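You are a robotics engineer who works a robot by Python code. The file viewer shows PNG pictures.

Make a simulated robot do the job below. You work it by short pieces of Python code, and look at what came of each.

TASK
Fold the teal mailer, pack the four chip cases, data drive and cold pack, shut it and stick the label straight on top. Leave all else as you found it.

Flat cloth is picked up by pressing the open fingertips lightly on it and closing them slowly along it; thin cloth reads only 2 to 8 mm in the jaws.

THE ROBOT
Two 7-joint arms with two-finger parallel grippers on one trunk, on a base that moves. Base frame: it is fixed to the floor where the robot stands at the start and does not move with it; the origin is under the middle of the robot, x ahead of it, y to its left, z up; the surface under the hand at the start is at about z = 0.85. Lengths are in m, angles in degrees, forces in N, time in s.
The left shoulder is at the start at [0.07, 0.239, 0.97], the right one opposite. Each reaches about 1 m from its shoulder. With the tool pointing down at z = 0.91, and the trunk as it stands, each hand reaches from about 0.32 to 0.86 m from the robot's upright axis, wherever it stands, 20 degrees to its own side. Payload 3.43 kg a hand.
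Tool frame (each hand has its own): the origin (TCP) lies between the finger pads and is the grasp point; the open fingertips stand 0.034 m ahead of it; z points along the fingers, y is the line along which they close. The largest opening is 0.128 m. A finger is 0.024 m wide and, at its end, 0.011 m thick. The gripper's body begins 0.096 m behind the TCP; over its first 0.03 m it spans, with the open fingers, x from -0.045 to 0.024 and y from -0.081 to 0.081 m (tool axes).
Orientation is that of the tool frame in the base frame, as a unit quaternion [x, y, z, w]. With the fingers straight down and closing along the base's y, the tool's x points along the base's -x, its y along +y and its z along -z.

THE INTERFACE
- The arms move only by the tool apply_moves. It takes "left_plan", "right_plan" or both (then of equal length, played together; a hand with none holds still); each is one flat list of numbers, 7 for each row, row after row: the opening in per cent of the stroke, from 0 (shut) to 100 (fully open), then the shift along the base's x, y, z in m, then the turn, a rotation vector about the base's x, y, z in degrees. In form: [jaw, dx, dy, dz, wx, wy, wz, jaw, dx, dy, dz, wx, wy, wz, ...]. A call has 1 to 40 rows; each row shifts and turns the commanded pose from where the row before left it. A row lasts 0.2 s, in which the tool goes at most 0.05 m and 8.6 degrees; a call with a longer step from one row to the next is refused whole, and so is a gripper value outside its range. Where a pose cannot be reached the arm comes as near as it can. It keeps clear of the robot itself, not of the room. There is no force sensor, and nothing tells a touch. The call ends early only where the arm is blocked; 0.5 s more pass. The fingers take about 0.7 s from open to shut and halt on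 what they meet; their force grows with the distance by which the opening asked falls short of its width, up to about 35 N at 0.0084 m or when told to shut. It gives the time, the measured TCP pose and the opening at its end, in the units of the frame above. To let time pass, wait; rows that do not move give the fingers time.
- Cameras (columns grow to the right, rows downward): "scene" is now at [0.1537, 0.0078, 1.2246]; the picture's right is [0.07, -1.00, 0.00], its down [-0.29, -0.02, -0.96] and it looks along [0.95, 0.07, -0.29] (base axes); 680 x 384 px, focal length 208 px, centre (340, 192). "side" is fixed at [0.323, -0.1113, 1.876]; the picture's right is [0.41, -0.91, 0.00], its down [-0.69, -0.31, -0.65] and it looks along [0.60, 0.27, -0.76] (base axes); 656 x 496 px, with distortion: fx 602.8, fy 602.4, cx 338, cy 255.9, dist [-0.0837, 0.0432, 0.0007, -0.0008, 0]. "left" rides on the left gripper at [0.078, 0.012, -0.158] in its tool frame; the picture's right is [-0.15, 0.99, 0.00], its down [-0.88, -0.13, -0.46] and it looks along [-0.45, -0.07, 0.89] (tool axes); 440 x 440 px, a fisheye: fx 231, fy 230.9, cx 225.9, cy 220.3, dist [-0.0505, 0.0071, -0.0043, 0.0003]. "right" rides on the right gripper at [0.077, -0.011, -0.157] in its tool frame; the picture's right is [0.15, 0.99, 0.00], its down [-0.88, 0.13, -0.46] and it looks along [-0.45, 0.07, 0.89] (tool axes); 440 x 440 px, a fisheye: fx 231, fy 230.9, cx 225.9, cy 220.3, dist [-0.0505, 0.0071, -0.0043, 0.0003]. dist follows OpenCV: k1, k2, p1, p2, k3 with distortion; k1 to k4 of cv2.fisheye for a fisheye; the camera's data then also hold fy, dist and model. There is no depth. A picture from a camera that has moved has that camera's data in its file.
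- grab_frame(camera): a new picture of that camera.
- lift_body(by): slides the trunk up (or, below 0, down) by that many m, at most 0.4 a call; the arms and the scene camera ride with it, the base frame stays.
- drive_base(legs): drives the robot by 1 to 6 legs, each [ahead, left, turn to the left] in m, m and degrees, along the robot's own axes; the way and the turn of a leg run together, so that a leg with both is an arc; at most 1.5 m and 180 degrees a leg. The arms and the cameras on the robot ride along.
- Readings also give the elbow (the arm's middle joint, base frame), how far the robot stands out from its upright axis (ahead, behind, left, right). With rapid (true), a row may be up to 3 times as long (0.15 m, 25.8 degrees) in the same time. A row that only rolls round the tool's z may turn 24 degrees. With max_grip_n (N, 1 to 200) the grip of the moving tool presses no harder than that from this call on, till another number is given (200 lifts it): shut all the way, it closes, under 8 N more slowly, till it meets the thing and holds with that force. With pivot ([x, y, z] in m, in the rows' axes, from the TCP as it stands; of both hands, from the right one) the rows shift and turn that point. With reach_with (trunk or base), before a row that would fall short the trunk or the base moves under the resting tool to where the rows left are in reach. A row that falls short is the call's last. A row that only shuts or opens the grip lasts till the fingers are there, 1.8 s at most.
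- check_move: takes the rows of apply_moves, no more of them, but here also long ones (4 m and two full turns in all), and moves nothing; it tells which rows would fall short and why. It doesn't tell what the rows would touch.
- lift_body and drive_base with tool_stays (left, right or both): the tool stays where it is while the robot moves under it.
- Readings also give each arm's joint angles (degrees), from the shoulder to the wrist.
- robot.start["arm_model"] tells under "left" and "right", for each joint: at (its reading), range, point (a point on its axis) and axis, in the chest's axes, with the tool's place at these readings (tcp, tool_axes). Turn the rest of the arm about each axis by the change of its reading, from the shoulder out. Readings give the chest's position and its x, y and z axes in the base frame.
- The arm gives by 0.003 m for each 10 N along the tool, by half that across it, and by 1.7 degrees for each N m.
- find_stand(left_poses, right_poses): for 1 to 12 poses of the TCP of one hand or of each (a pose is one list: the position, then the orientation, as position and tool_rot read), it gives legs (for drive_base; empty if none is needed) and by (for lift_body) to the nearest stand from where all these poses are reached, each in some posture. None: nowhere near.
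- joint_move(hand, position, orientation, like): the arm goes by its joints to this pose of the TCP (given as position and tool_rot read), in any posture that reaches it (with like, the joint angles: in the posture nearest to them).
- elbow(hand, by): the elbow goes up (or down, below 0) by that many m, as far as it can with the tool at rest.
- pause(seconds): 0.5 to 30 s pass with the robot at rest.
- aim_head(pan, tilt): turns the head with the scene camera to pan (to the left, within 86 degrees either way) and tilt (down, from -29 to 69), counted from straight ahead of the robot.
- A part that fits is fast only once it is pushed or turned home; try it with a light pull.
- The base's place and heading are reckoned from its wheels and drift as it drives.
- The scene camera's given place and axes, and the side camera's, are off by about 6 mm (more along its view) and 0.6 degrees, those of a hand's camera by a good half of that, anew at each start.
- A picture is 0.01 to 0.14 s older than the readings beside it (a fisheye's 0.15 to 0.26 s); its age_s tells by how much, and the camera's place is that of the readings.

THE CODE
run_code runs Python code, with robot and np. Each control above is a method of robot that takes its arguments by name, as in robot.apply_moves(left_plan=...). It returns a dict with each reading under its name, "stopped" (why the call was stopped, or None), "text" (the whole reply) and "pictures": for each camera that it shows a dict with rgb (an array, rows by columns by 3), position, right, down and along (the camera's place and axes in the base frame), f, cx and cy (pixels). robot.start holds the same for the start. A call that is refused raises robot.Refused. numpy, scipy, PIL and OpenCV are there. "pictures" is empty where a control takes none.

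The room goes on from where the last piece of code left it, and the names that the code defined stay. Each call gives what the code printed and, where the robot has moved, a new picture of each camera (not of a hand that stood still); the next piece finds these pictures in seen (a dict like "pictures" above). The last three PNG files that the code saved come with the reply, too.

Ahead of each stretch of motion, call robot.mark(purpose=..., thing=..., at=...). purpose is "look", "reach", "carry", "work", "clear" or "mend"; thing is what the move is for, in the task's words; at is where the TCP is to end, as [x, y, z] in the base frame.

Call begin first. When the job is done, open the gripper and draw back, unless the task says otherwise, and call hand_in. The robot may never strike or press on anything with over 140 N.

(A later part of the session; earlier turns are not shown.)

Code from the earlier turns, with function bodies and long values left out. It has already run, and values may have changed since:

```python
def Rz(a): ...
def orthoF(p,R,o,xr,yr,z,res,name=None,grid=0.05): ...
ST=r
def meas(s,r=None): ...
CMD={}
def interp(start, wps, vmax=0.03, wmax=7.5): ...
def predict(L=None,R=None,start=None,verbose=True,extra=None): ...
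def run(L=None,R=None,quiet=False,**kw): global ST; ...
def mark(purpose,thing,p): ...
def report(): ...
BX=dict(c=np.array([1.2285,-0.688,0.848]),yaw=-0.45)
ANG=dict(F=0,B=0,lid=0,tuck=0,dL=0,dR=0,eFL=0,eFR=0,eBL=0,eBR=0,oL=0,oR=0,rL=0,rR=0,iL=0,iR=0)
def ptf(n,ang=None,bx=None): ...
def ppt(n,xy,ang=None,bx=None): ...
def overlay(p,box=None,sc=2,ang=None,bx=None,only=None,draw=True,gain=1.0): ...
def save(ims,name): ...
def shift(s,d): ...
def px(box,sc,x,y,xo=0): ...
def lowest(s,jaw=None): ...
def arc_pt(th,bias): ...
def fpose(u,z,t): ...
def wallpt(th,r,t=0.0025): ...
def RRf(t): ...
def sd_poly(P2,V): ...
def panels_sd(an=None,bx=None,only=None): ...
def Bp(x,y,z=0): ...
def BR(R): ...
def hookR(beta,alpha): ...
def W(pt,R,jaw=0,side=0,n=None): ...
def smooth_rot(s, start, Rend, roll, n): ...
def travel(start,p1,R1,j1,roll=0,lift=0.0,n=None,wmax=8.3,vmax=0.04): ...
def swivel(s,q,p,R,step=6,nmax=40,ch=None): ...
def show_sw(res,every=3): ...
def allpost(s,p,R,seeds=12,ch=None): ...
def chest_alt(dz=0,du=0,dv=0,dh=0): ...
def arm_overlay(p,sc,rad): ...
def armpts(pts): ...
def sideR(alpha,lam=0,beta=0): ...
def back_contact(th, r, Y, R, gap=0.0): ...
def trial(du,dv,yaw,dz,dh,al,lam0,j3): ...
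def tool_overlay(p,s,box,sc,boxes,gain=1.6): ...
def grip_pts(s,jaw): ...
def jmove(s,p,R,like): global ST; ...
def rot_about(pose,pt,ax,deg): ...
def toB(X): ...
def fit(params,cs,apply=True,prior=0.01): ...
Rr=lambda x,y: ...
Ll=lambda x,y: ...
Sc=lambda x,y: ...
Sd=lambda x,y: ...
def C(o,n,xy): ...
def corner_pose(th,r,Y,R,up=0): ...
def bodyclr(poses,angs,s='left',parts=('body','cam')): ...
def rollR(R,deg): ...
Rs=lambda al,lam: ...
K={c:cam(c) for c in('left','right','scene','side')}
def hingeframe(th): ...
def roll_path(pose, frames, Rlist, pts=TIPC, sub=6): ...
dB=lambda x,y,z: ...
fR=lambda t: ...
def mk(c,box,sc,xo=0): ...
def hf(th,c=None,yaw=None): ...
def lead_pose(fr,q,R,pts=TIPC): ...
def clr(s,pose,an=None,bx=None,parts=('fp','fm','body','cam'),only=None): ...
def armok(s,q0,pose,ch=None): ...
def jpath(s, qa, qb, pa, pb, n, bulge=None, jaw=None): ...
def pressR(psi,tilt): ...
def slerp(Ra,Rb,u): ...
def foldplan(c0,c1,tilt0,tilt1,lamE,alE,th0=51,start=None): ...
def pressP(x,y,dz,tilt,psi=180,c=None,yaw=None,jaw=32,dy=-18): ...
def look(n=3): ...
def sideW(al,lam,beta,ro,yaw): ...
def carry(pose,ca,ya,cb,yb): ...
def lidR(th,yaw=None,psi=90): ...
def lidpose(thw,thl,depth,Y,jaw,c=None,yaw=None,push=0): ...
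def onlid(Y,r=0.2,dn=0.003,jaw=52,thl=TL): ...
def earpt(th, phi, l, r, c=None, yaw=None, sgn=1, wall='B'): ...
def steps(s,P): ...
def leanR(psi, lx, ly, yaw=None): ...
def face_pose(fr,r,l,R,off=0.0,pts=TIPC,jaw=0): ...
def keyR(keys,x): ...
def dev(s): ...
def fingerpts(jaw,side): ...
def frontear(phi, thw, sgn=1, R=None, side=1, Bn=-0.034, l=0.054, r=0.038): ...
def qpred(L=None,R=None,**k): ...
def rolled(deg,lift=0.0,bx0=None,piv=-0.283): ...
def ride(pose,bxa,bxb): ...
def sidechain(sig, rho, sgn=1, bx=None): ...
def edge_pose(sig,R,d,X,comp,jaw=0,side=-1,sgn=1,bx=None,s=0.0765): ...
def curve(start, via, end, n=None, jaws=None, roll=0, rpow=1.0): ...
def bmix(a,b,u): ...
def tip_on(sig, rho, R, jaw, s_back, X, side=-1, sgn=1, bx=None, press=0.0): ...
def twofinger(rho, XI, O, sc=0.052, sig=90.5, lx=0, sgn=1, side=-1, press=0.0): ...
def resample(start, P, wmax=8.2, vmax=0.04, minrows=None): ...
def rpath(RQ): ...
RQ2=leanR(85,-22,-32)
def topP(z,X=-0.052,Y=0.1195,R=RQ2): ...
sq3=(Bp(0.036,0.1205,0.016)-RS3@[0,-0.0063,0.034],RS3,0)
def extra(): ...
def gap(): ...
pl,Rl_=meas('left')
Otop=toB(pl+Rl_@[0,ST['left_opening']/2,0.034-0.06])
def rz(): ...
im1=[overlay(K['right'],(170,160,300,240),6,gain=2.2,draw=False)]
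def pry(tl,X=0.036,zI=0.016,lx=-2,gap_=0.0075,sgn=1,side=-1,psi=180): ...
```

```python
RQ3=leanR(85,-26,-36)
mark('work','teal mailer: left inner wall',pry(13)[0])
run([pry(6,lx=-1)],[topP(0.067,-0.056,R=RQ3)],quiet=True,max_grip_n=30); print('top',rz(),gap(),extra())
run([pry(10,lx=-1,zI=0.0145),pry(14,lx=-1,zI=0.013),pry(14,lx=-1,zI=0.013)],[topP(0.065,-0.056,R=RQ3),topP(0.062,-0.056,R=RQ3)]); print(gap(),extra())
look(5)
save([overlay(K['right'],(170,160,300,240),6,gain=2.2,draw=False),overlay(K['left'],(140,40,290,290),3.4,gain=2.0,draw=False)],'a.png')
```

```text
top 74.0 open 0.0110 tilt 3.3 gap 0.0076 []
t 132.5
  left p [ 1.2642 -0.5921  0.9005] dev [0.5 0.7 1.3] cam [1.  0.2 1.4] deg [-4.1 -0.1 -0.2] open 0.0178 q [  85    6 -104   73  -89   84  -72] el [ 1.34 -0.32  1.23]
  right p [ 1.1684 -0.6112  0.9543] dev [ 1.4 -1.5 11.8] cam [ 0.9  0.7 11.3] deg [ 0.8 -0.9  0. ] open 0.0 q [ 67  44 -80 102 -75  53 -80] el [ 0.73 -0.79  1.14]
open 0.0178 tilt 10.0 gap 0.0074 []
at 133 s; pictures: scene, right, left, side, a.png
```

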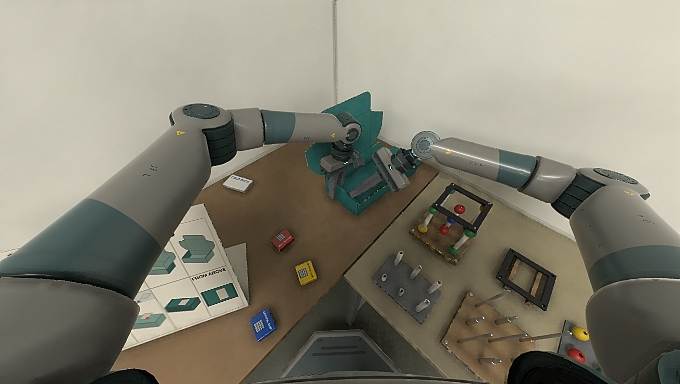

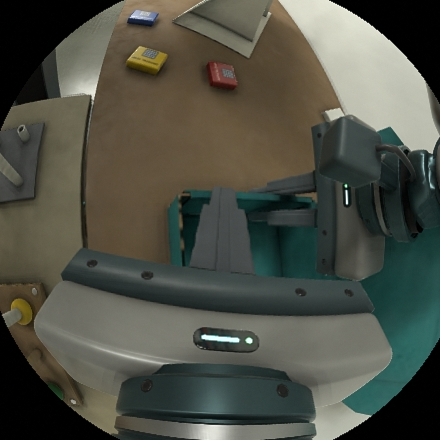

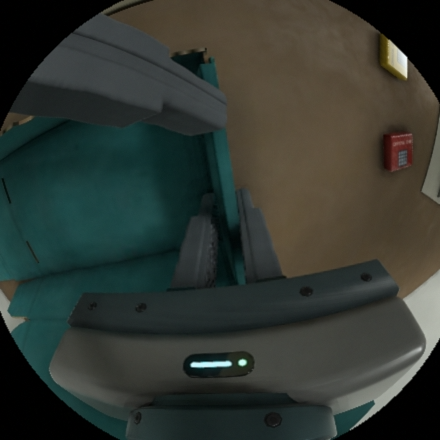

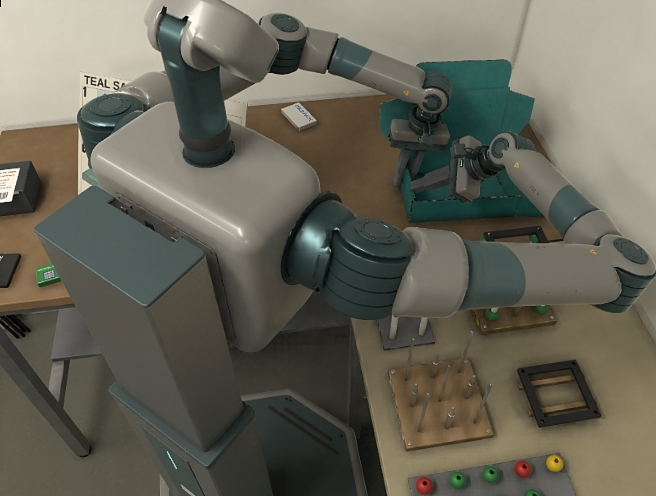

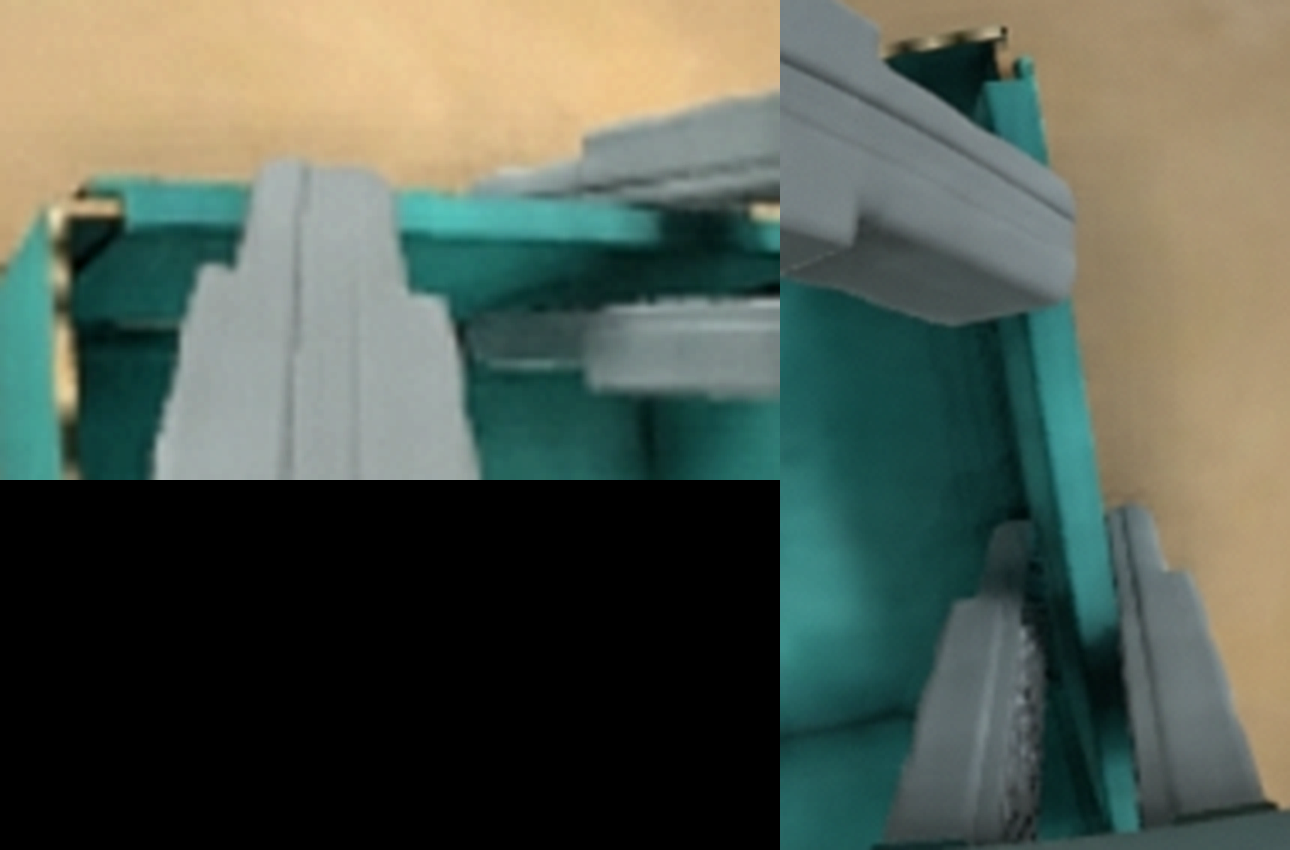

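```python
pl=pry(12,lx=-1,zI=0.014)
run([(pl[0],pl[1],22)],None,quiet=True); print('top',rz(),extra())
mark('clear','teal mailer: left inner wall',topP(0.086,-0.058,0.116,R=RQ3)[0]); run(None,[topP(0.076,-0.056,R=RQ3),topP(0.086,-0.058,0.116,R=RQ3)]); print(extra())
look(6)
save([overlay(K['right'],(170,150,320,240),6,gain=2.2,draw=False),overlay(K['left'],(140,40,290,290),3.4,gain=2.2,draw=False)],'a.png')
```

```text
top 71.6 []
t 134.9
  left p [ 1.2653 -0.5929  0.9   ] dev [ 1.6 -0.3  0.1] cam [ 1.2 -0.  -1.2] deg [ 0.1  0.  -0.2] open 0.0279 q [  85    5 -104   71  -88   86  -74] el [ 1.34 -0.32  1.23]
  right p [ 1.1655 -0.6122  0.9679] dev [0.7 0.9 1.4] cam [ 1.7 -0.3  1.8] deg [ 0.  -0.1  0. ] open 0.0 q [ 68  45 -80 104 -76  54 -78] el [ 0.72 -0.79  1.15]
[]
at 135 s; pictures: scene, right, left, side, a.png
```

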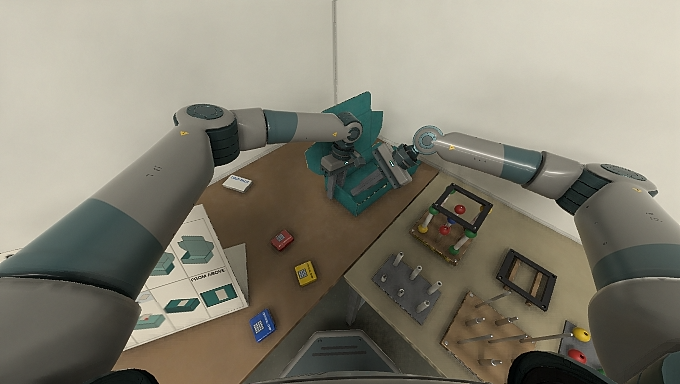

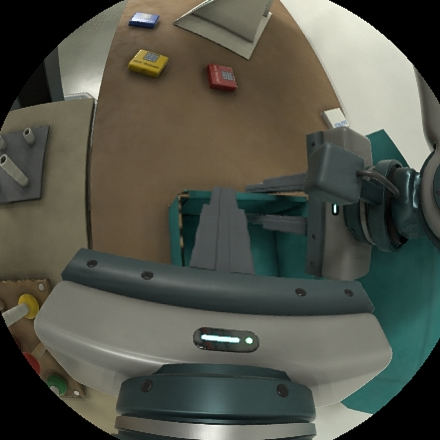

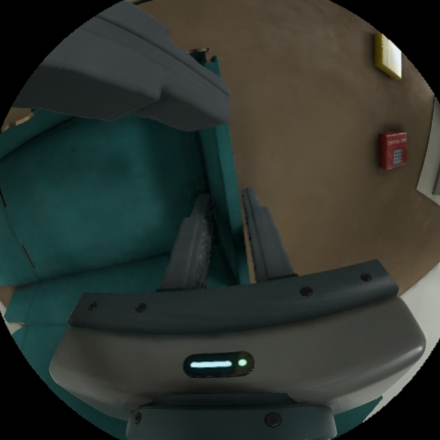

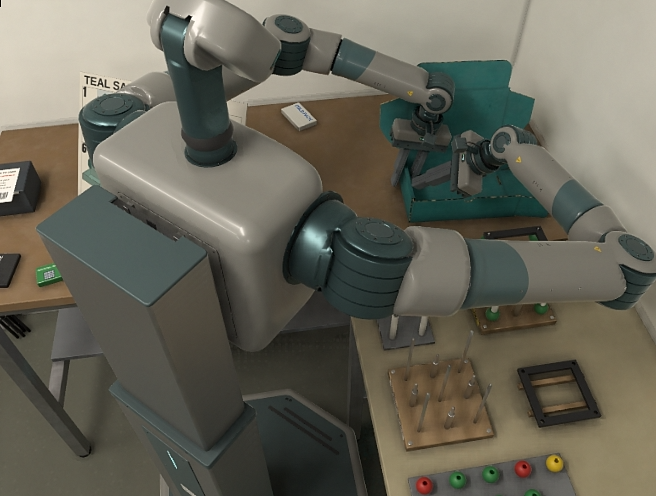

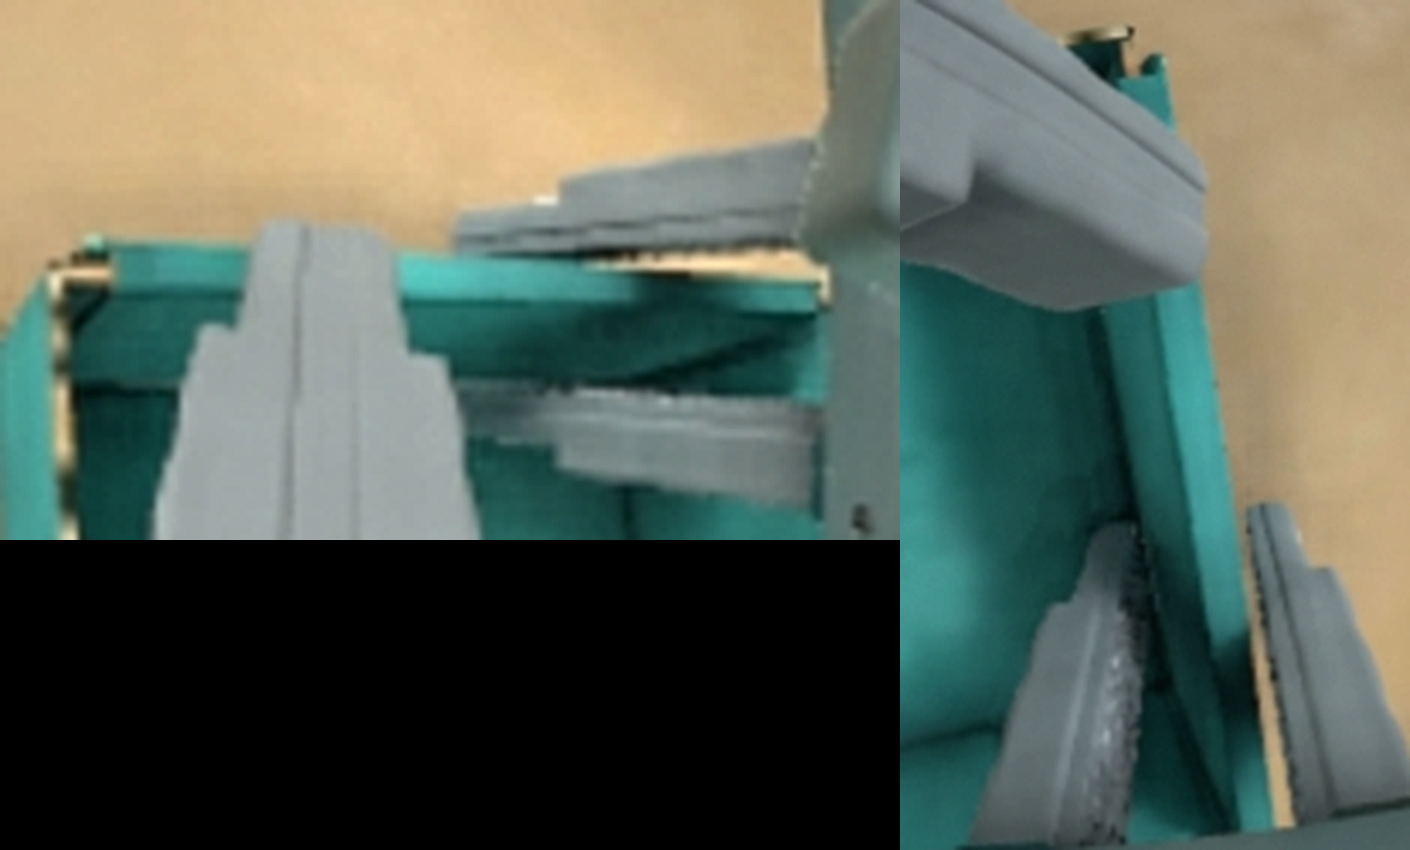

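```python
run([(pl[0],pl[1],38)],None,quiet=True); print(extra())
look(6)
save([overlay(K['right'],(170,150,320,240),6,gain=2.2,draw=False),overlay(K['left'],(140,40,290,290),3.4,gain=2.2,draw=False)],'a.png')
```

```text
[]
at 136 s; pictures: scene, left, side, a.png
```

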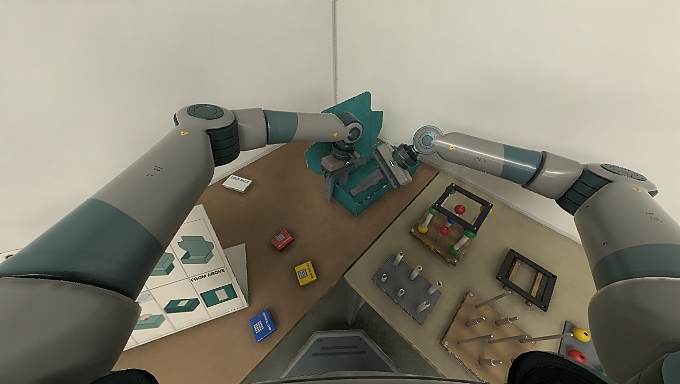

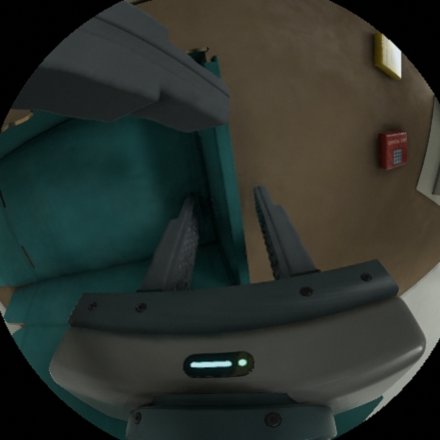

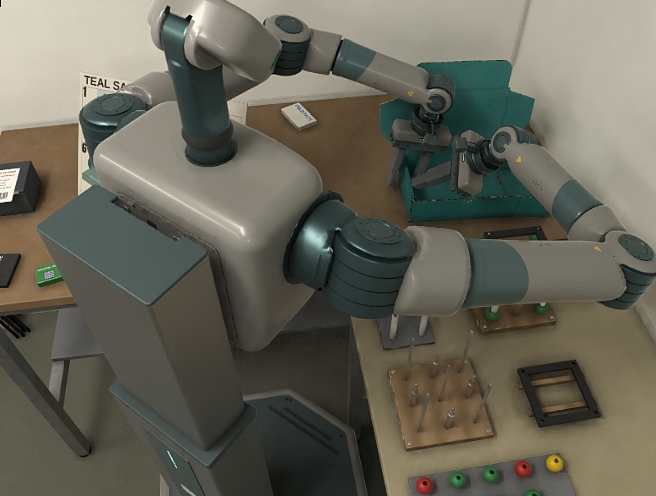

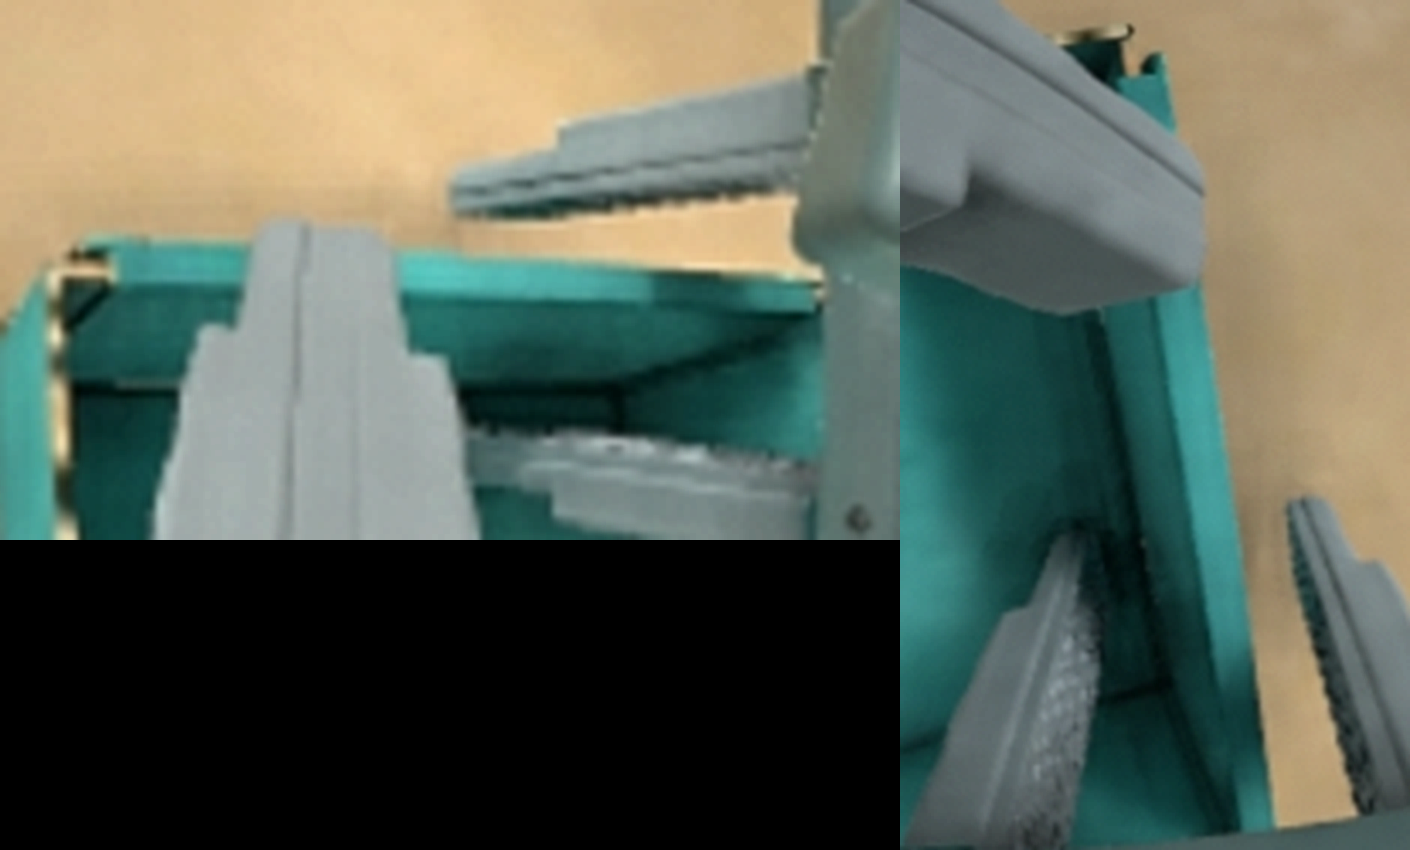

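```python
ANG.update(oL=89,rL=88,iL=94,eFL=90,eBL=90,F=83,B=85,lid=0,eFR=-8,eBR=-6,oR=0,rR=0,iR=0)
BXa=dict(BX); BXa['c']=BX['c'].copy(); print(BXa)
def setbox(c,yaw): BX['c']=np.array([c[0],c[1],0.8505]); BX['yaw']=yaw; BX.update(rx=0,ry=0,tilt=np.eye(3))
def rightplan():
    kB=[(0,leanR(180,2,-27)),(90,leanR(180,-12,-20)),(168,leanR(180,-22,-8))]
    eb=[face_pose(earpt(85,f,0,0,sgn=-1),0.04,0.053,keyR(kB,f)) for f in (-14,2,20,40,60,80,100,118,135,150,161,169)]
    kF=[(0,leanR(180,-8,-8)),(90,leanR(180,0,-8)),(168,leanR(180,10,-4))]
    ef=[face_pose(earpt(t,f,0,0,sgn=-1,wall='F'),0.04,0.053,keyR(kF,f)) for f,t in ((-20,84),(0,88),(20,89),(42,89),(64,88),(86,86),(108,84),(128,83),(146,83),(159,83),(168,83))]
    un=edge_pose(0,leanR(180,-4,-20),0.028,-0.01,0,side=1,sgn=-1,bx=rolled(-6,bx0=BX,piv=0.128))
    return eb,ef,un
for c,yw in (((1.28,-0.575),-25),((1.27,-0.57),-32),((1.25,-0.575),-20)):
    setbox(c,yw); eb,ef,un=rightplan(); lh=W(Bp(-0.01,0.1235,0.035),leanR(180,0,0))
    print(c,yw)
    a=travel(CMD['right'],*eb[0]); t,s=qpred(travel(CMD['left'],*lh),a); print('  go',t)
    t,s=qpred([lh],eb,start=s,extra=panels_sd(only=['dR','lid'])); print('  eb',t)
    t,s=qpred([lh],travel(eb[-1],*ef[0])+ef,start=s); print('  ef',t)
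    t,s=qpred([lh],travel(ef[-1],*un),start=s); print('  un',t)
BX.update(BXa); BX['c']=BXa['c'].copy()
```

```text
{'c': array([ 1.221 , -0.7134,  0.8505]), 'yaw': np.float64(-3.40827825021732), 'rx': 0, 'ry': 0, 'tilt': array([[1., 0., 0.],
       [0., 1., 0.],
       [0., 0., 1.]])}
(1.28, -0.575) -25
  go rows 9 close: {'hands': (0.052, 0)}  left q [ 88.  32. -105. 103. -96.  75. -89.] elbow [ 1.436 -0.153 1.246] ikerr 0.0  right q [ 75.  16. -74.  41. -84.  83. -172.] elbow [ 0.933 -0.717 1.151] ikerr 0.0394 
  eb rows 12 close: {'lbody:lid': (0.059, 0), 'rbody:dR': (-0.0, 1), 'rbody:lid': (0.044, 11)}  left q [ 88.  32. -105. 103. -96.  75. -89.] elbow [ 1.436 -0.153 1.246] ikerr 0.0  right q [ 71.  24. -81.  90. -118.  70. -132.] elbow [ 0.871 -0.75  1.142] ikerr 0.0394 
  ef rows 17 close: {'r:model': (0.038, 4)}  left q [ 88.  32. -105. 103. -96.  75. -89.] elbow [ 1.436 -0.153 1.246] ikerr 0.0  right q [ 75.  20. -84.  85. -94.  94. -134.] elbow [ 0.902 -0.742 1.169] ikerr 0.0 
  un rows 6 close: {'r:model': (0.034, 5)}  left q [ 88.  32. -105. 103. -96.  75. -89.] elbow [ 1.436 -0.153 1.246] ikerr 0.0  right q [ 67.  36. -71.  67. -90.  81. -172.] elbow [ 0.781 -0.78  1.139] ikerr 0.0042 
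(1.27, -0.57) -32
  go rows 9 close: {'hands': (0.055, 0)}  left q [ 88.  32. -104. 102. -96.  75. -97.] elbow [ 1.436 -0.153 1.246] ikerr 0.0  right q [ 74.  18. -75.  42. -81.  83. -172.] elbow [ 0.915 -0.733 1.164] ikerr 0.0001 
  eb rows 12 close: {'lbody:lid': (0.059, 0), 'rbody:dR': (-0.0, 1), 'rbody:lid': (0.044, 11)}  left q [ 88.  32. -104. 102. -96.  75. -97.] elbow [ 1.436 -0.153 1.246] ikerr 0.0  right q [ 73.  26. -85.  96. -120.  70. -120.] elbow [ 0.86 -0.76  1.156] ikerr 0.0001 
  ef rows 17 close: {'r:model': (0.015, 6)}  left q [ 88.  32. -104. 102. -96.  75. -97.] elbow [ 1.436 -0.153 1.246] ikerr 0.0  right q [ 77.  23. -87.  90. -92.  90. -124.] elbow [ 0.889 -0.751 1.178] ikerr 0.0 
  un rows 6 close: {'r:model': (0.011, 5)}  left q [ 88.  32. -104. 102. -96.  75. -97.] elbow [ 1.436 -0.153 1.246] ikerr 0.0  right q [ 69.  45. -78.  81. -87.  73. -160.] elbow [ 0.723 -0.794 1.158] ikerr 0.0 
(1.25, -0.575) -20
  go rows 10 close: {'hands': (0.046, 0)}  left q [ 88.  30. -105. 108. -97.  75. -77.] elbow [ 1.432 -0.166 1.245] ikerr 0.0  right q [ 73.  17. -69.  46. -89.  87. -172.] elbow [ 0.921 -0.72  1.137] ikerr 0.0481 
  eb rows 12 close: {'lbody:lid': (0.059, 0), 'rarm:model': (0.058, 2), 'rbody:dR': (-0.0, 1), 'rbody:lid': (0.044, 11)}  left q [ 88.  30. -105. 108. -97.  75. -77.] elbow [ 1.432 -0.166 1.245] ikerr 0.0  right q [ 70.  27. -80.  94. -116.  70. -137.] elbow [ 0.849 -0.759 1.14 ] ikerr 0.0481 
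  ef rows 17 close: {'r:model': (0.028, 6)}  left q [ 88.  30. -105. 108. -97.  75. -77.] elbow [ 1.432 -0.166 1.245] ikerr 0.0  right q [ 76.  24. -85.  89. -94.  94. -138.] elbow [ 0.881 -0.754 1.171] ikerr 0.0 
  un rows 6 close: {'r:wallR': (0.048, 5), 'r:model': (0.04, 4)}  left q [ 88.  30. -105. 108. -97.  75. -77.] elbow [ 1.432 -0.166 1.245] ikerr 0.0  right q [ 69.  39. -75.  69. -89.  79. -172.] elbow [ 0.769 -0.778 1.127] ikerr 0.0297
at 136 s; pictures: none, as the robot has not moved
```

```python
q0=np.array(ST['right_joint angles'])
for c,yw in (((1.275,-0.57),-28),((1.26,-0.56),-28)):
  setbox(c,yw); print(c,yw)
  for psi in (180,165,150,135):
    for lx,ly in ((0,-27),(0,-33),(-6,-30),(4,-38)):
        R=leanR(psi,lx,ly); P=[face_pose(earpt(85,f,0,0,sgn=-1),0.036,0.058,R) for f in (-14,5,25)]
        cl=min(clr('right',p,only=['dR'])['dR'] for p in P); q,e,ca,m=armok('right',np.array([75,20,-78,60,-85,80,-150.]),P[0])
        if cl>0.003: print('  ',psi,lx,ly,'flap',round(cl,3),np.round(q).astype(int),round(e,4),'wall',round(ca['wallR'],3))
BX.update(BXa); BX['c']=BXa['c'].copy()
```

```text
(1.275, -0.57) -28
   180 0 -33 flap 0.006 [  69   19  -62   44  -87   84 -172] 0.0315 wall 0.076
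   180 -6 -30 flap 0.003 [  69   21  -66   50  -87   78 -172] 0.0132 wall 0.087
   180 4 -38 flap 0.019 [  69   19  -62   42  -83   86 -172] 0.0485 wall 0.066
   165 0 -33 flap 0.011 [  72   10  -58   24  -90   89 -172] 0.0026 wall 0.058
   165 4 -38 flap 0.022 [  72   10  -54   23  -90   92 -172] 0.0217 wall 0.05
   150 0 -33 flap 0.014 [  76    9  -73   18  -76   86 -161] 0.0001 wall 0.055
   150 -6 -30 flap 0.004 [  73   19  -73   43  -79   77 -148] 0.0 wall 0.079
   150 4 -38 flap 0.022 [  76    5  -72    7  -73   92 -167] 0.0207 wall 0.047
   135 0 -27 flap 0.007 [  76   12  -76   30  -79   83 -137] 0.0 wall 0.077
   135 0 -33 flap 0.018 [  76    9  -73   19  -75   86 -145] 0.0001 wall 0.055
   135 -6 -30 flap 0.01 [  73   19  -74   44  -79   77 -133] 0.0 wall 0.079
   135 4 -38 flap 0.033 [  77    5  -72    6  -72   92 -152] 0.0203 wall 0.047
(1.26, -0.56) -28
   180 0 -33 flap 0.006 [  68   20  -62   47  -87   85 -172] 0.0208 wall 0.078
   180 -6 -30 flap 0.003 [  67   22  -61   53  -90   81 -172] 0.0018 wall 0.091
   180 4 -38 flap 0.019 [  68   20  -62   45  -83   87 -172] 0.0372 wall 0.067
   165 0 -33 flap 0.011 [  73   17  -73   36  -76   84 -166] 0.0 wall 0.065
   165 4 -38 flap 0.022 [  71   11  -54   24  -90   93 -172] 0.009 wall 0.048
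   150 0 -33 flap 0.014 [  73   17  -73   36  -76   84 -152] 0.0 wall 0.065
   150 -6 -30 flap 0.004 [  71   23  -73   52  -80   76 -144] 0.0001 wall 0.089
   150 4 -38 flap 0.022 [  76    4  -72    4  -73   93 -169] 0.0056 wall 0.045
   135 0 -27 flap 0.007 [  74   18  -76   42  -80   82 -131] 0.0001 wall 0.087
   135 0 -33 flap 0.018 [  73   17  -74   36  -75   83 -137] 0.0 wall 0.065
   135 -6 -30 flap 0.01 [  72   23  -74   52  -80   75 -129] 0.0 wall 0.089
   135 4 -38 flap 0.033 [  76    4  -73    5  -72   93 -154] 0.0054 wall 0.044
at 136 s; pictures: none, as the robot has not moved
```

```python
a=orthoF(K['scene'],np.eye(3),np.zeros(3),(1.04,1.68),(-0.50,-0.10),0.868,0.0007,'a.png')
b=orthoF(K['right'],np.eye(3),np.zeros(3),(1.04,1.40),(-0.45,-0.12),0.868,0.0006,'b.png')
```

```text
at 136 s; pictures: a.png, b.png
```

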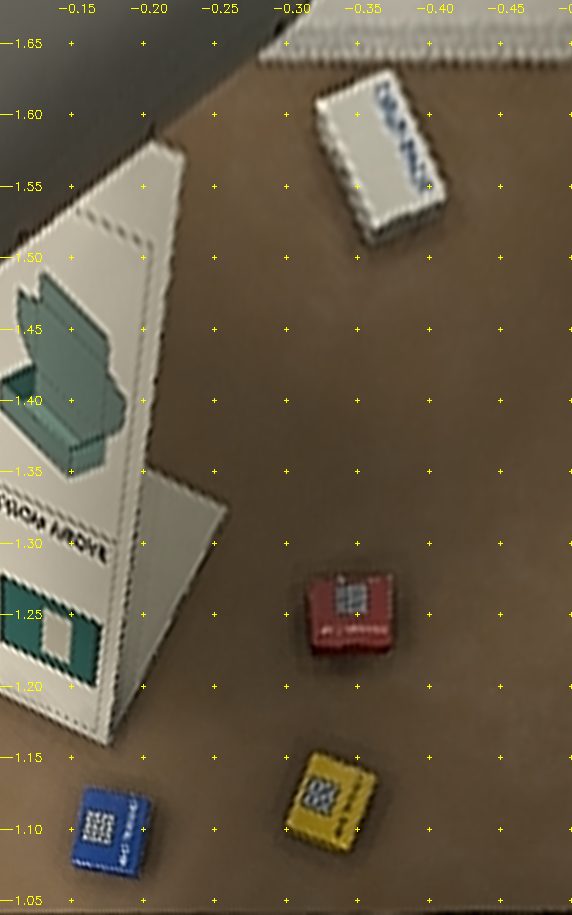

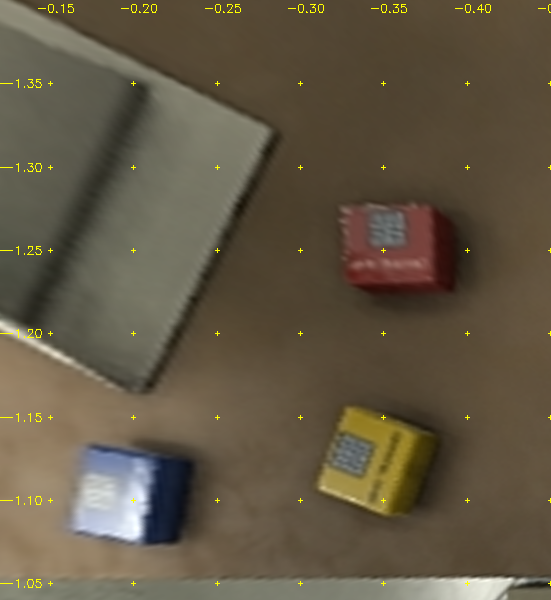

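```python
names=['look','overlay','save','orthoF','ppt','ptf','Bp','BR','toB','setbox','rolled','ride','carry','bmix','ori','leanR','tip','W','interp','travel','curve','resample','steps','earpt','face_pose','frontear','fingerpts','sidechain','edge_pose','tip_on','twofinger','pry','topP','gap','rightplan','predict','qpred','panels_sd','clr','armok','chk','run','jmove','mark','dev','sync']
look(3)
print(K.keys())
save([overlay(K['side'],sc=2,draw=False)],'a.png')
save([overlay(K['scene'],sc=2,draw=False)],'b.png')
save([overlay(K['left'],sc=2,draw=False),overlay(K['right'],sc=2,draw=False)],'c.png')
```

```text
dict_keys(['left', 'right', 'scene', 'side'])
at 136 s; pictures: a.png, b.png, c.png
```

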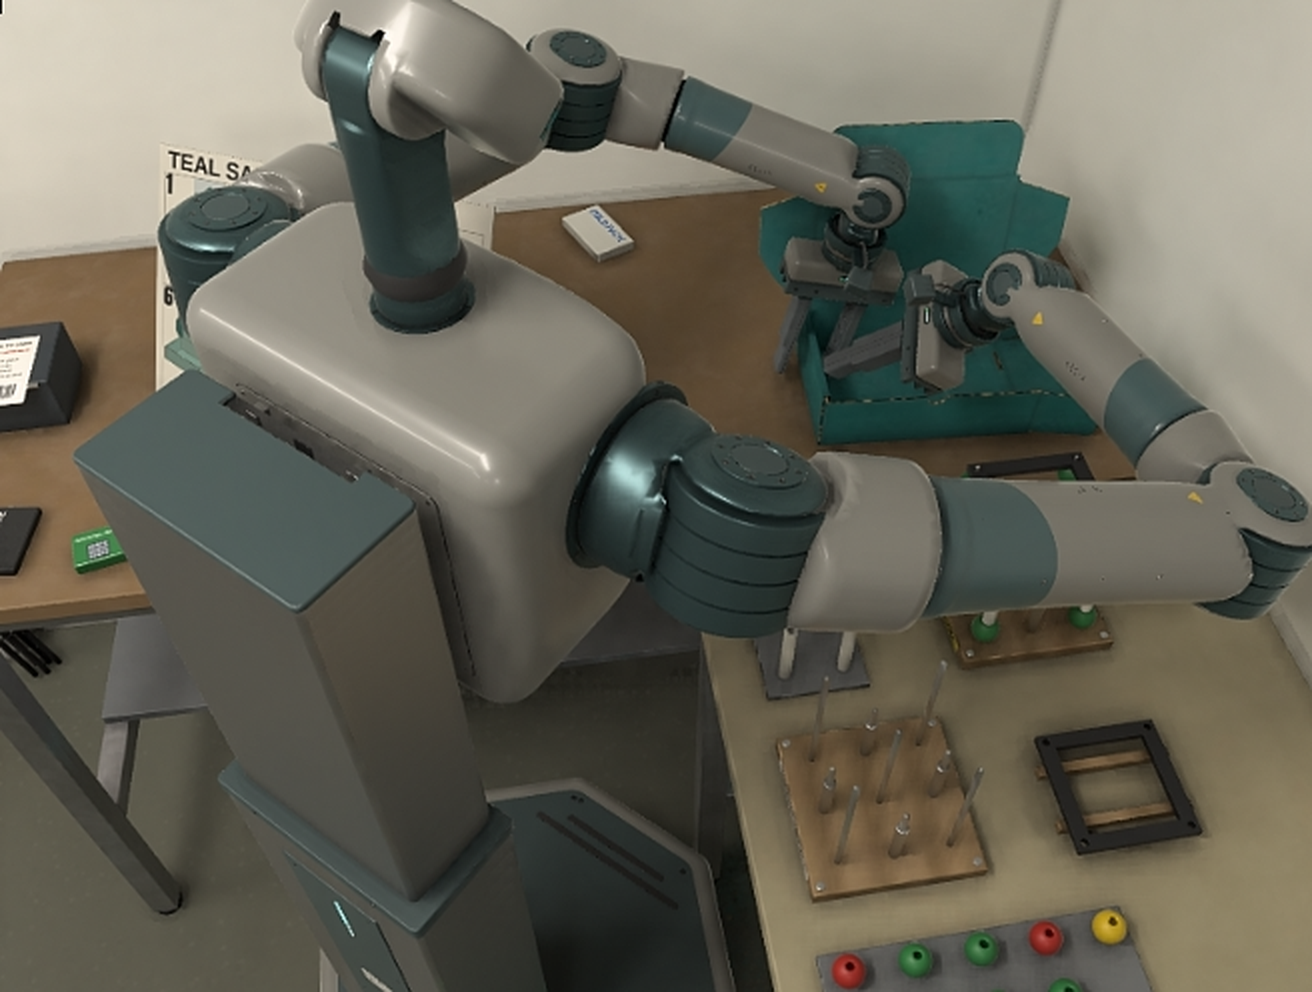

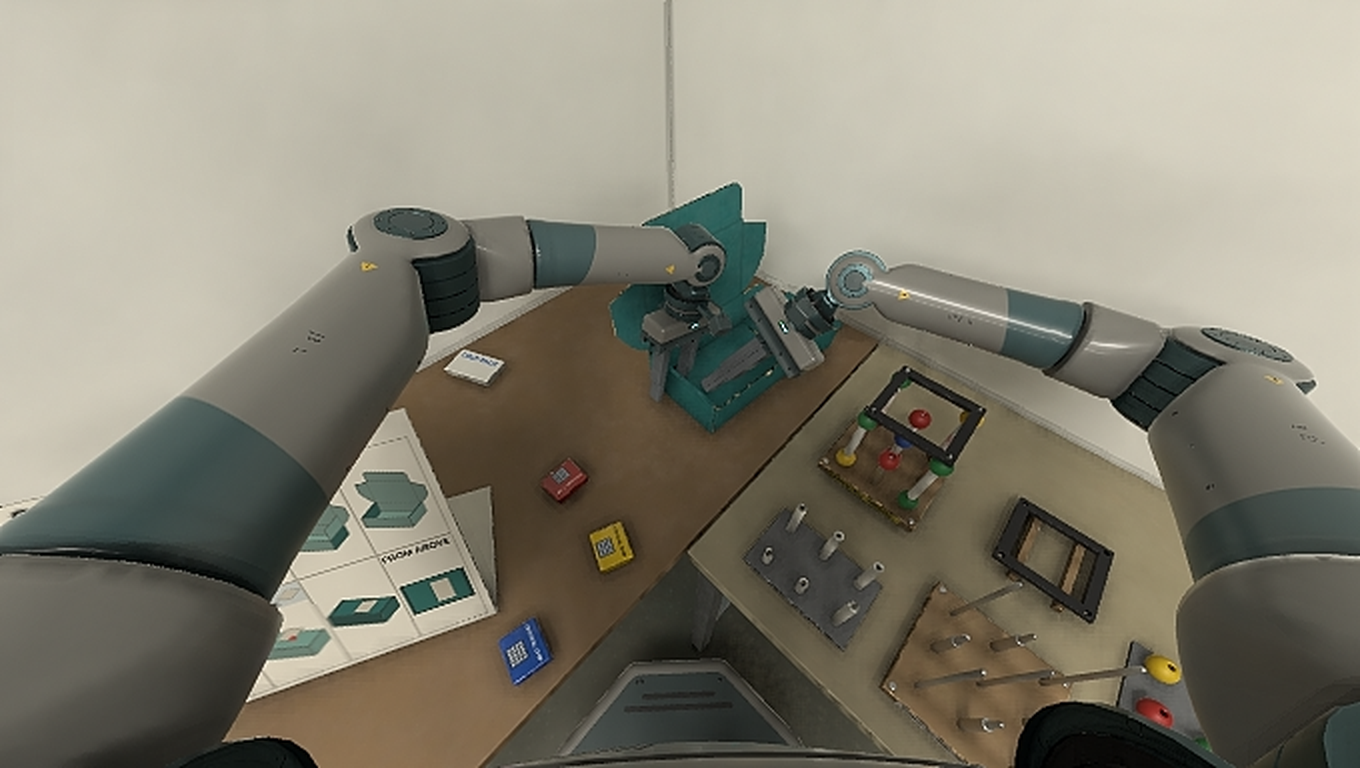

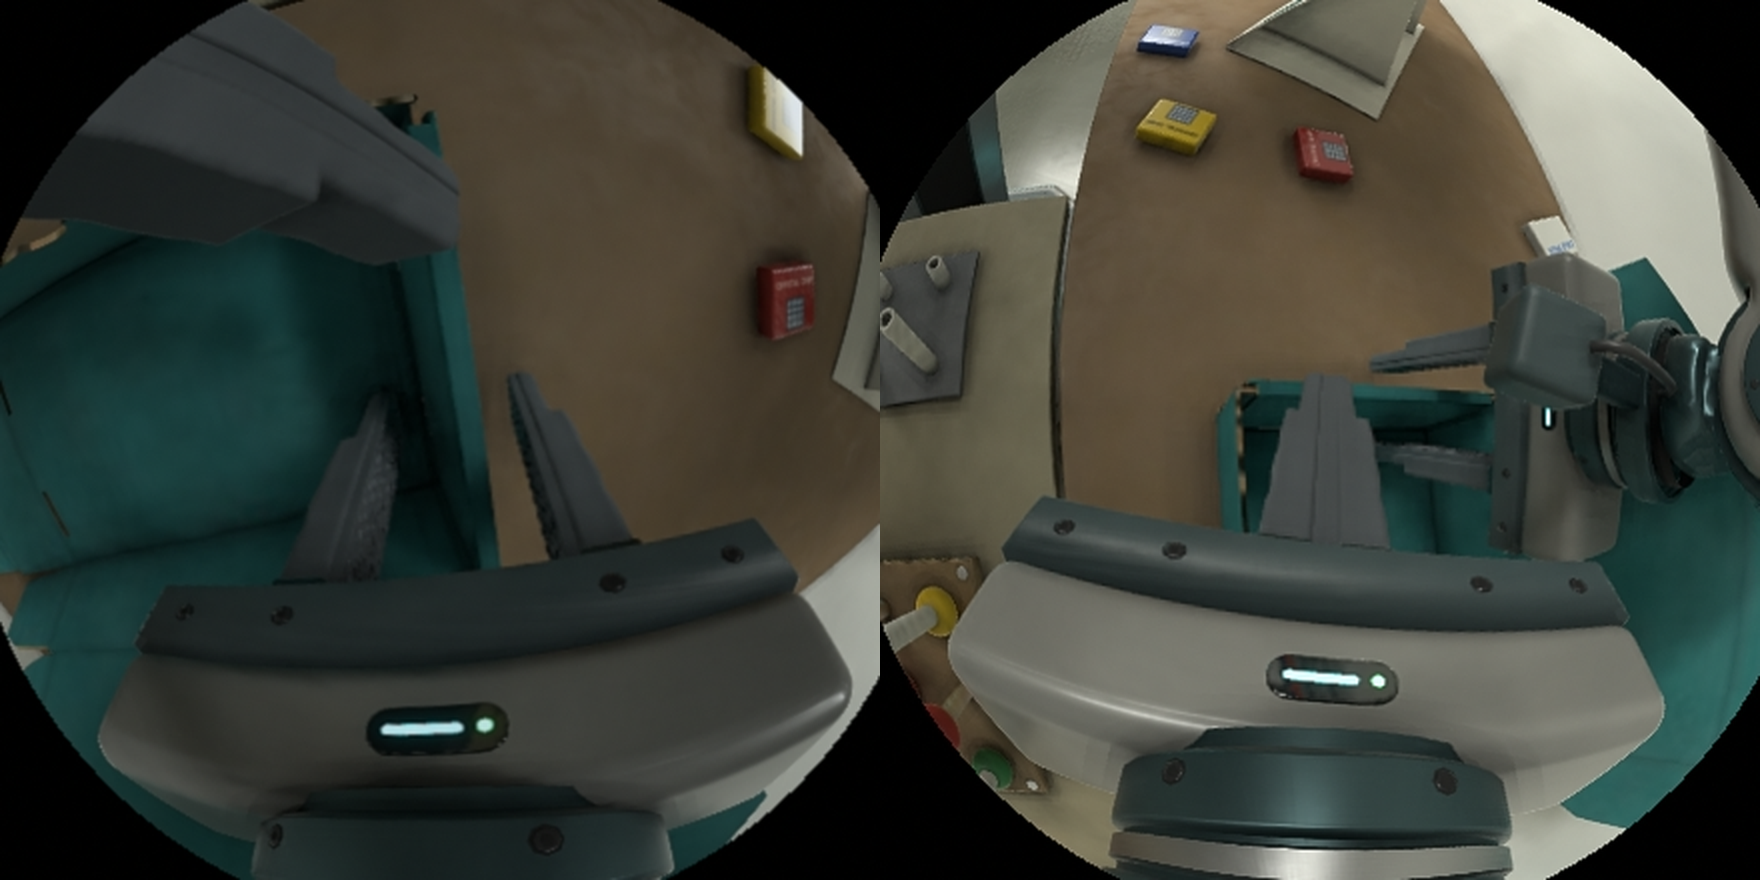

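```python
save([overlay(K['side'],(360,40,620,260),5)],'a.png')
save([overlay(K['scene'],(280,70,480,240),6)],'b.png')
```

```text
at 136 s; pictures: a.png, b.png
```

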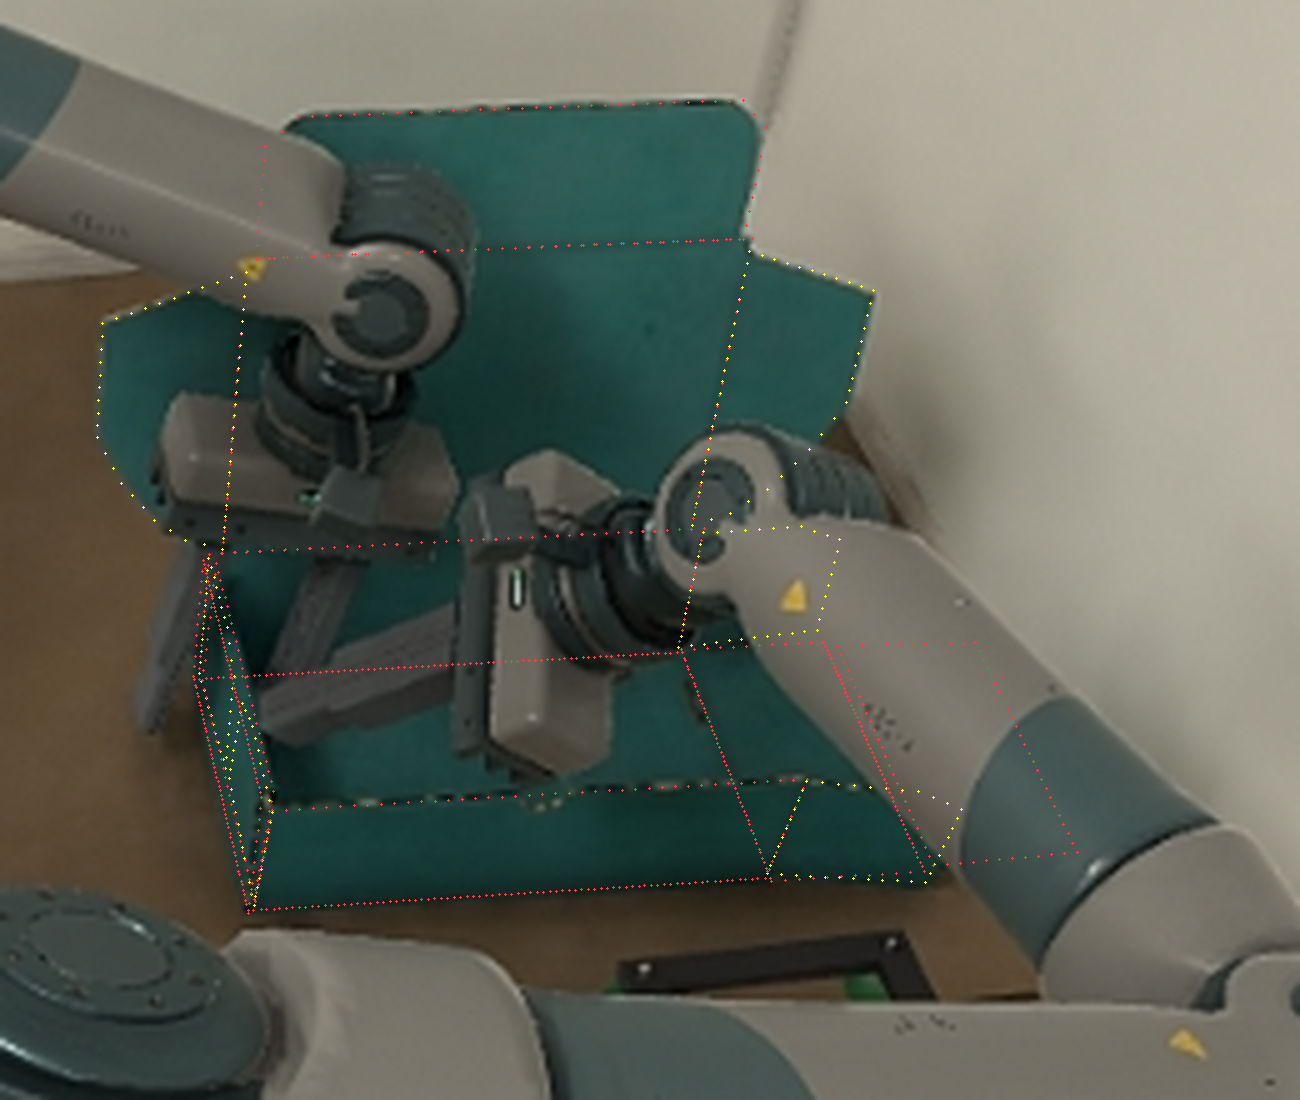

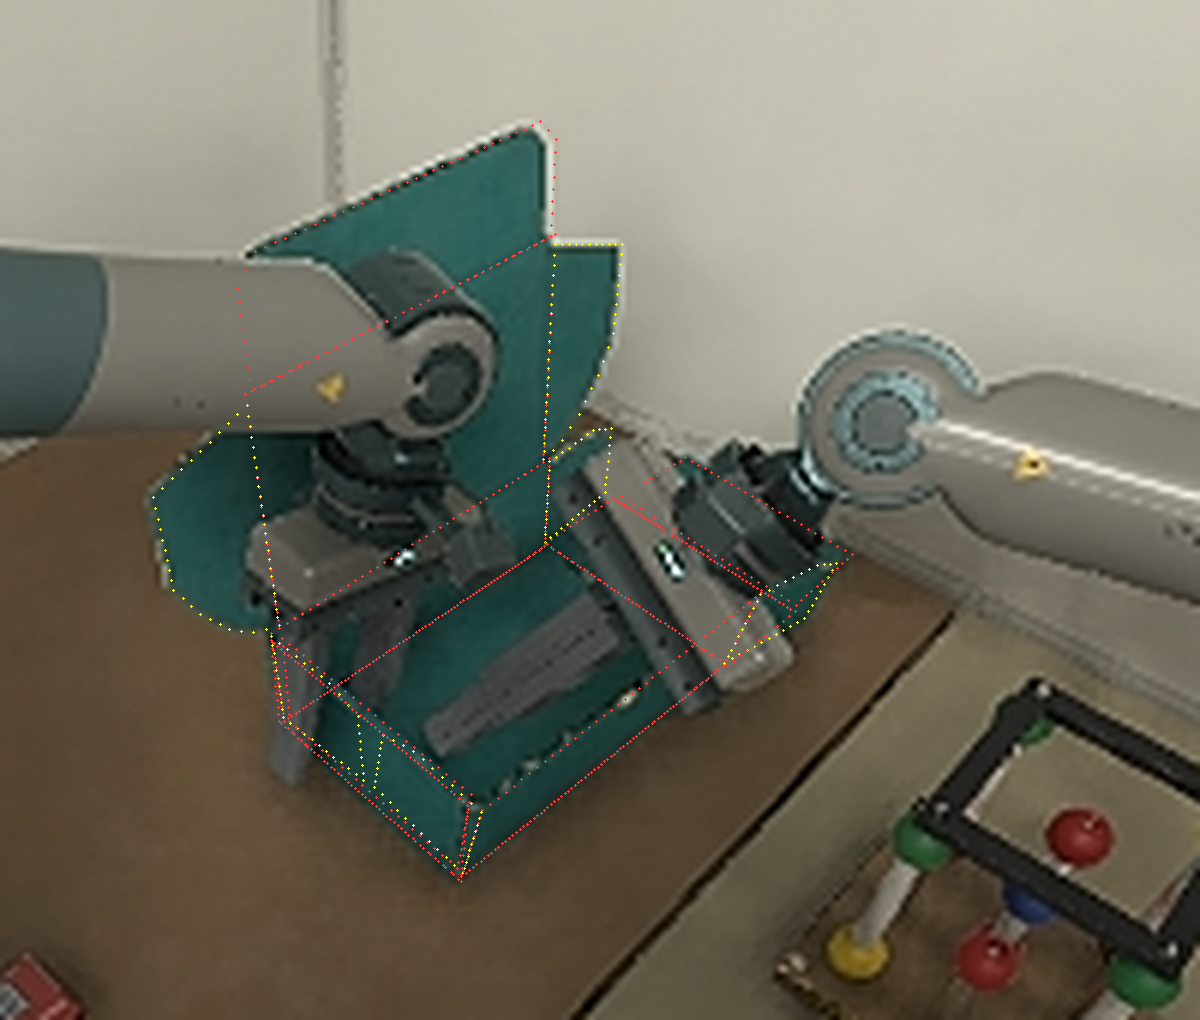

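```python
BXa=dict(BX); BXa['c']=BX['c'].copy()
BXb=dict(BXa,c=np.array([1.265,-0.562,0.8505]),yaw=-27.0)
def inbox(bx):
    class _c:
        def __enter__(s): s.old=dict(BX); BX.update(bx)
        def __exit__(s,*a): BX.update(s.old)
    return _c()
def rowclr(s,P,bxs,ans=None,skip=(),thr=0.012):
    out=[]
    for i,ps in enumerate(P):
        bx=bxs[min(i,len(bxs)-1)] if isinstance(bxs,list) else bxs
        an=(ans[min(i,len(ans)-1)] if isinstance(ans,list) else ans)
        c=clr(s,ps,an,bx); c={k:round(float(v),3) for k,v in c.items() if v<thr and k not in skip}
        if c: out.append((i,c))
    return out
XP=0.012
pinch=(Bp(XP,0.1235,0.033)-leanR(180,0,0)@[0,0,0.034],leanR(180,0,0),0)
L1=interp(CMD['left'],[(pinch[0],pinch[1],14,2),(pinch[0],pinch[1],0,2)])
nd=9
us=[(1-np.cos(np.pi*(k+1)/nd))/2 for k in range(nd)]
bxs=[BXa]*5+[bmix(BXa,BXb,u) for u in us]
L1=L1+[pinch]+[ride(pinch,BXa,b) for b in bxs[5:]]
with inbox(BXb):
    R_e=leanR(138,-4,-30); pre=face_pose(earpt(85,-22,0,0,sgn=-1),0.038,0.058,R_e)
    print('pre tip B',toB(pre[0]+pre[1][:,2]*0.034))
preA=ride(pre,BXb,BXa)
N=17
rel=curve(CMD['right'],[Bp(-0.045,0.05,0.118),Bp(-0.02,-0.07,0.115),Bp(0.02,-0.19,0.10),Bp(0.075,-0.235,0.075),Bp(0.115,-0.215,0.05)],preA,n=N)
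bxs2=bxs+[BXb]*(len(rel)-len(bxs))
R1=[ride(p,BXa,b) for p,b in zip(rel,bxs2)]
print(len(L1),len(R1),steps('left',L1),steps('right',R1))
last=predict(L1,R1)
print(rowclr('right',R1,bxs2)); print(rowclr('left',L1,bxs2,skip=('oL','rL','iL','eBL','eFL')))
for p in R1: print((p[0]+p[1][:,2]*0.034).round(3),end=' ')
```

```text
pre tip B [ 0.1203 -0.1718  0.0347]
14 17 (np.float64(0.028), np.float64(6.0)) (np.float64(0.031), np.float64(3.1))
rows 17 close: {'rarm:wallR': (0.044, 14), 'hands': (0.036, 1)}
  left q [  88.   32. -105.  102.  -95.   74.  -92.] elbow [ 1.437 -0.15   1.248] ikerr 0.0
  right q [  75.   18.  -79.   41.  -74.   77. -137.] elbow [ 0.918 -0.732  1.167] ikerr 0.0001
[(15, {'eBR': 0.009}), (16, {'eBR': 0.004})]
[]
[ 1.179 -0.621  0.955] [ 1.179 -0.648  0.965] [ 1.18  -0.676  0.971] [ 1.184 -0.705  0.973] [ 1.188 -0.734  0.971] [ 1.194 -0.758  0.968] [ 1.2   -0.773  0.965] [ 1.203 -0.78   0.962] [ 1.205 -0.782  0.959] [ 1.204 -0.781  0.956] [ 1.204 -0.783  0.951] [ 1.206 -0.789  0.944] [ 1.214 -0.799  0.934] [ 1.234 -0.809  0.921] [ 1.26  -0.81   0.906] [ 1.281 -0.795  0.894] [ 1.294 -0.77   0.885]
at 136 s; pictures: none, as the robot has not moved
```

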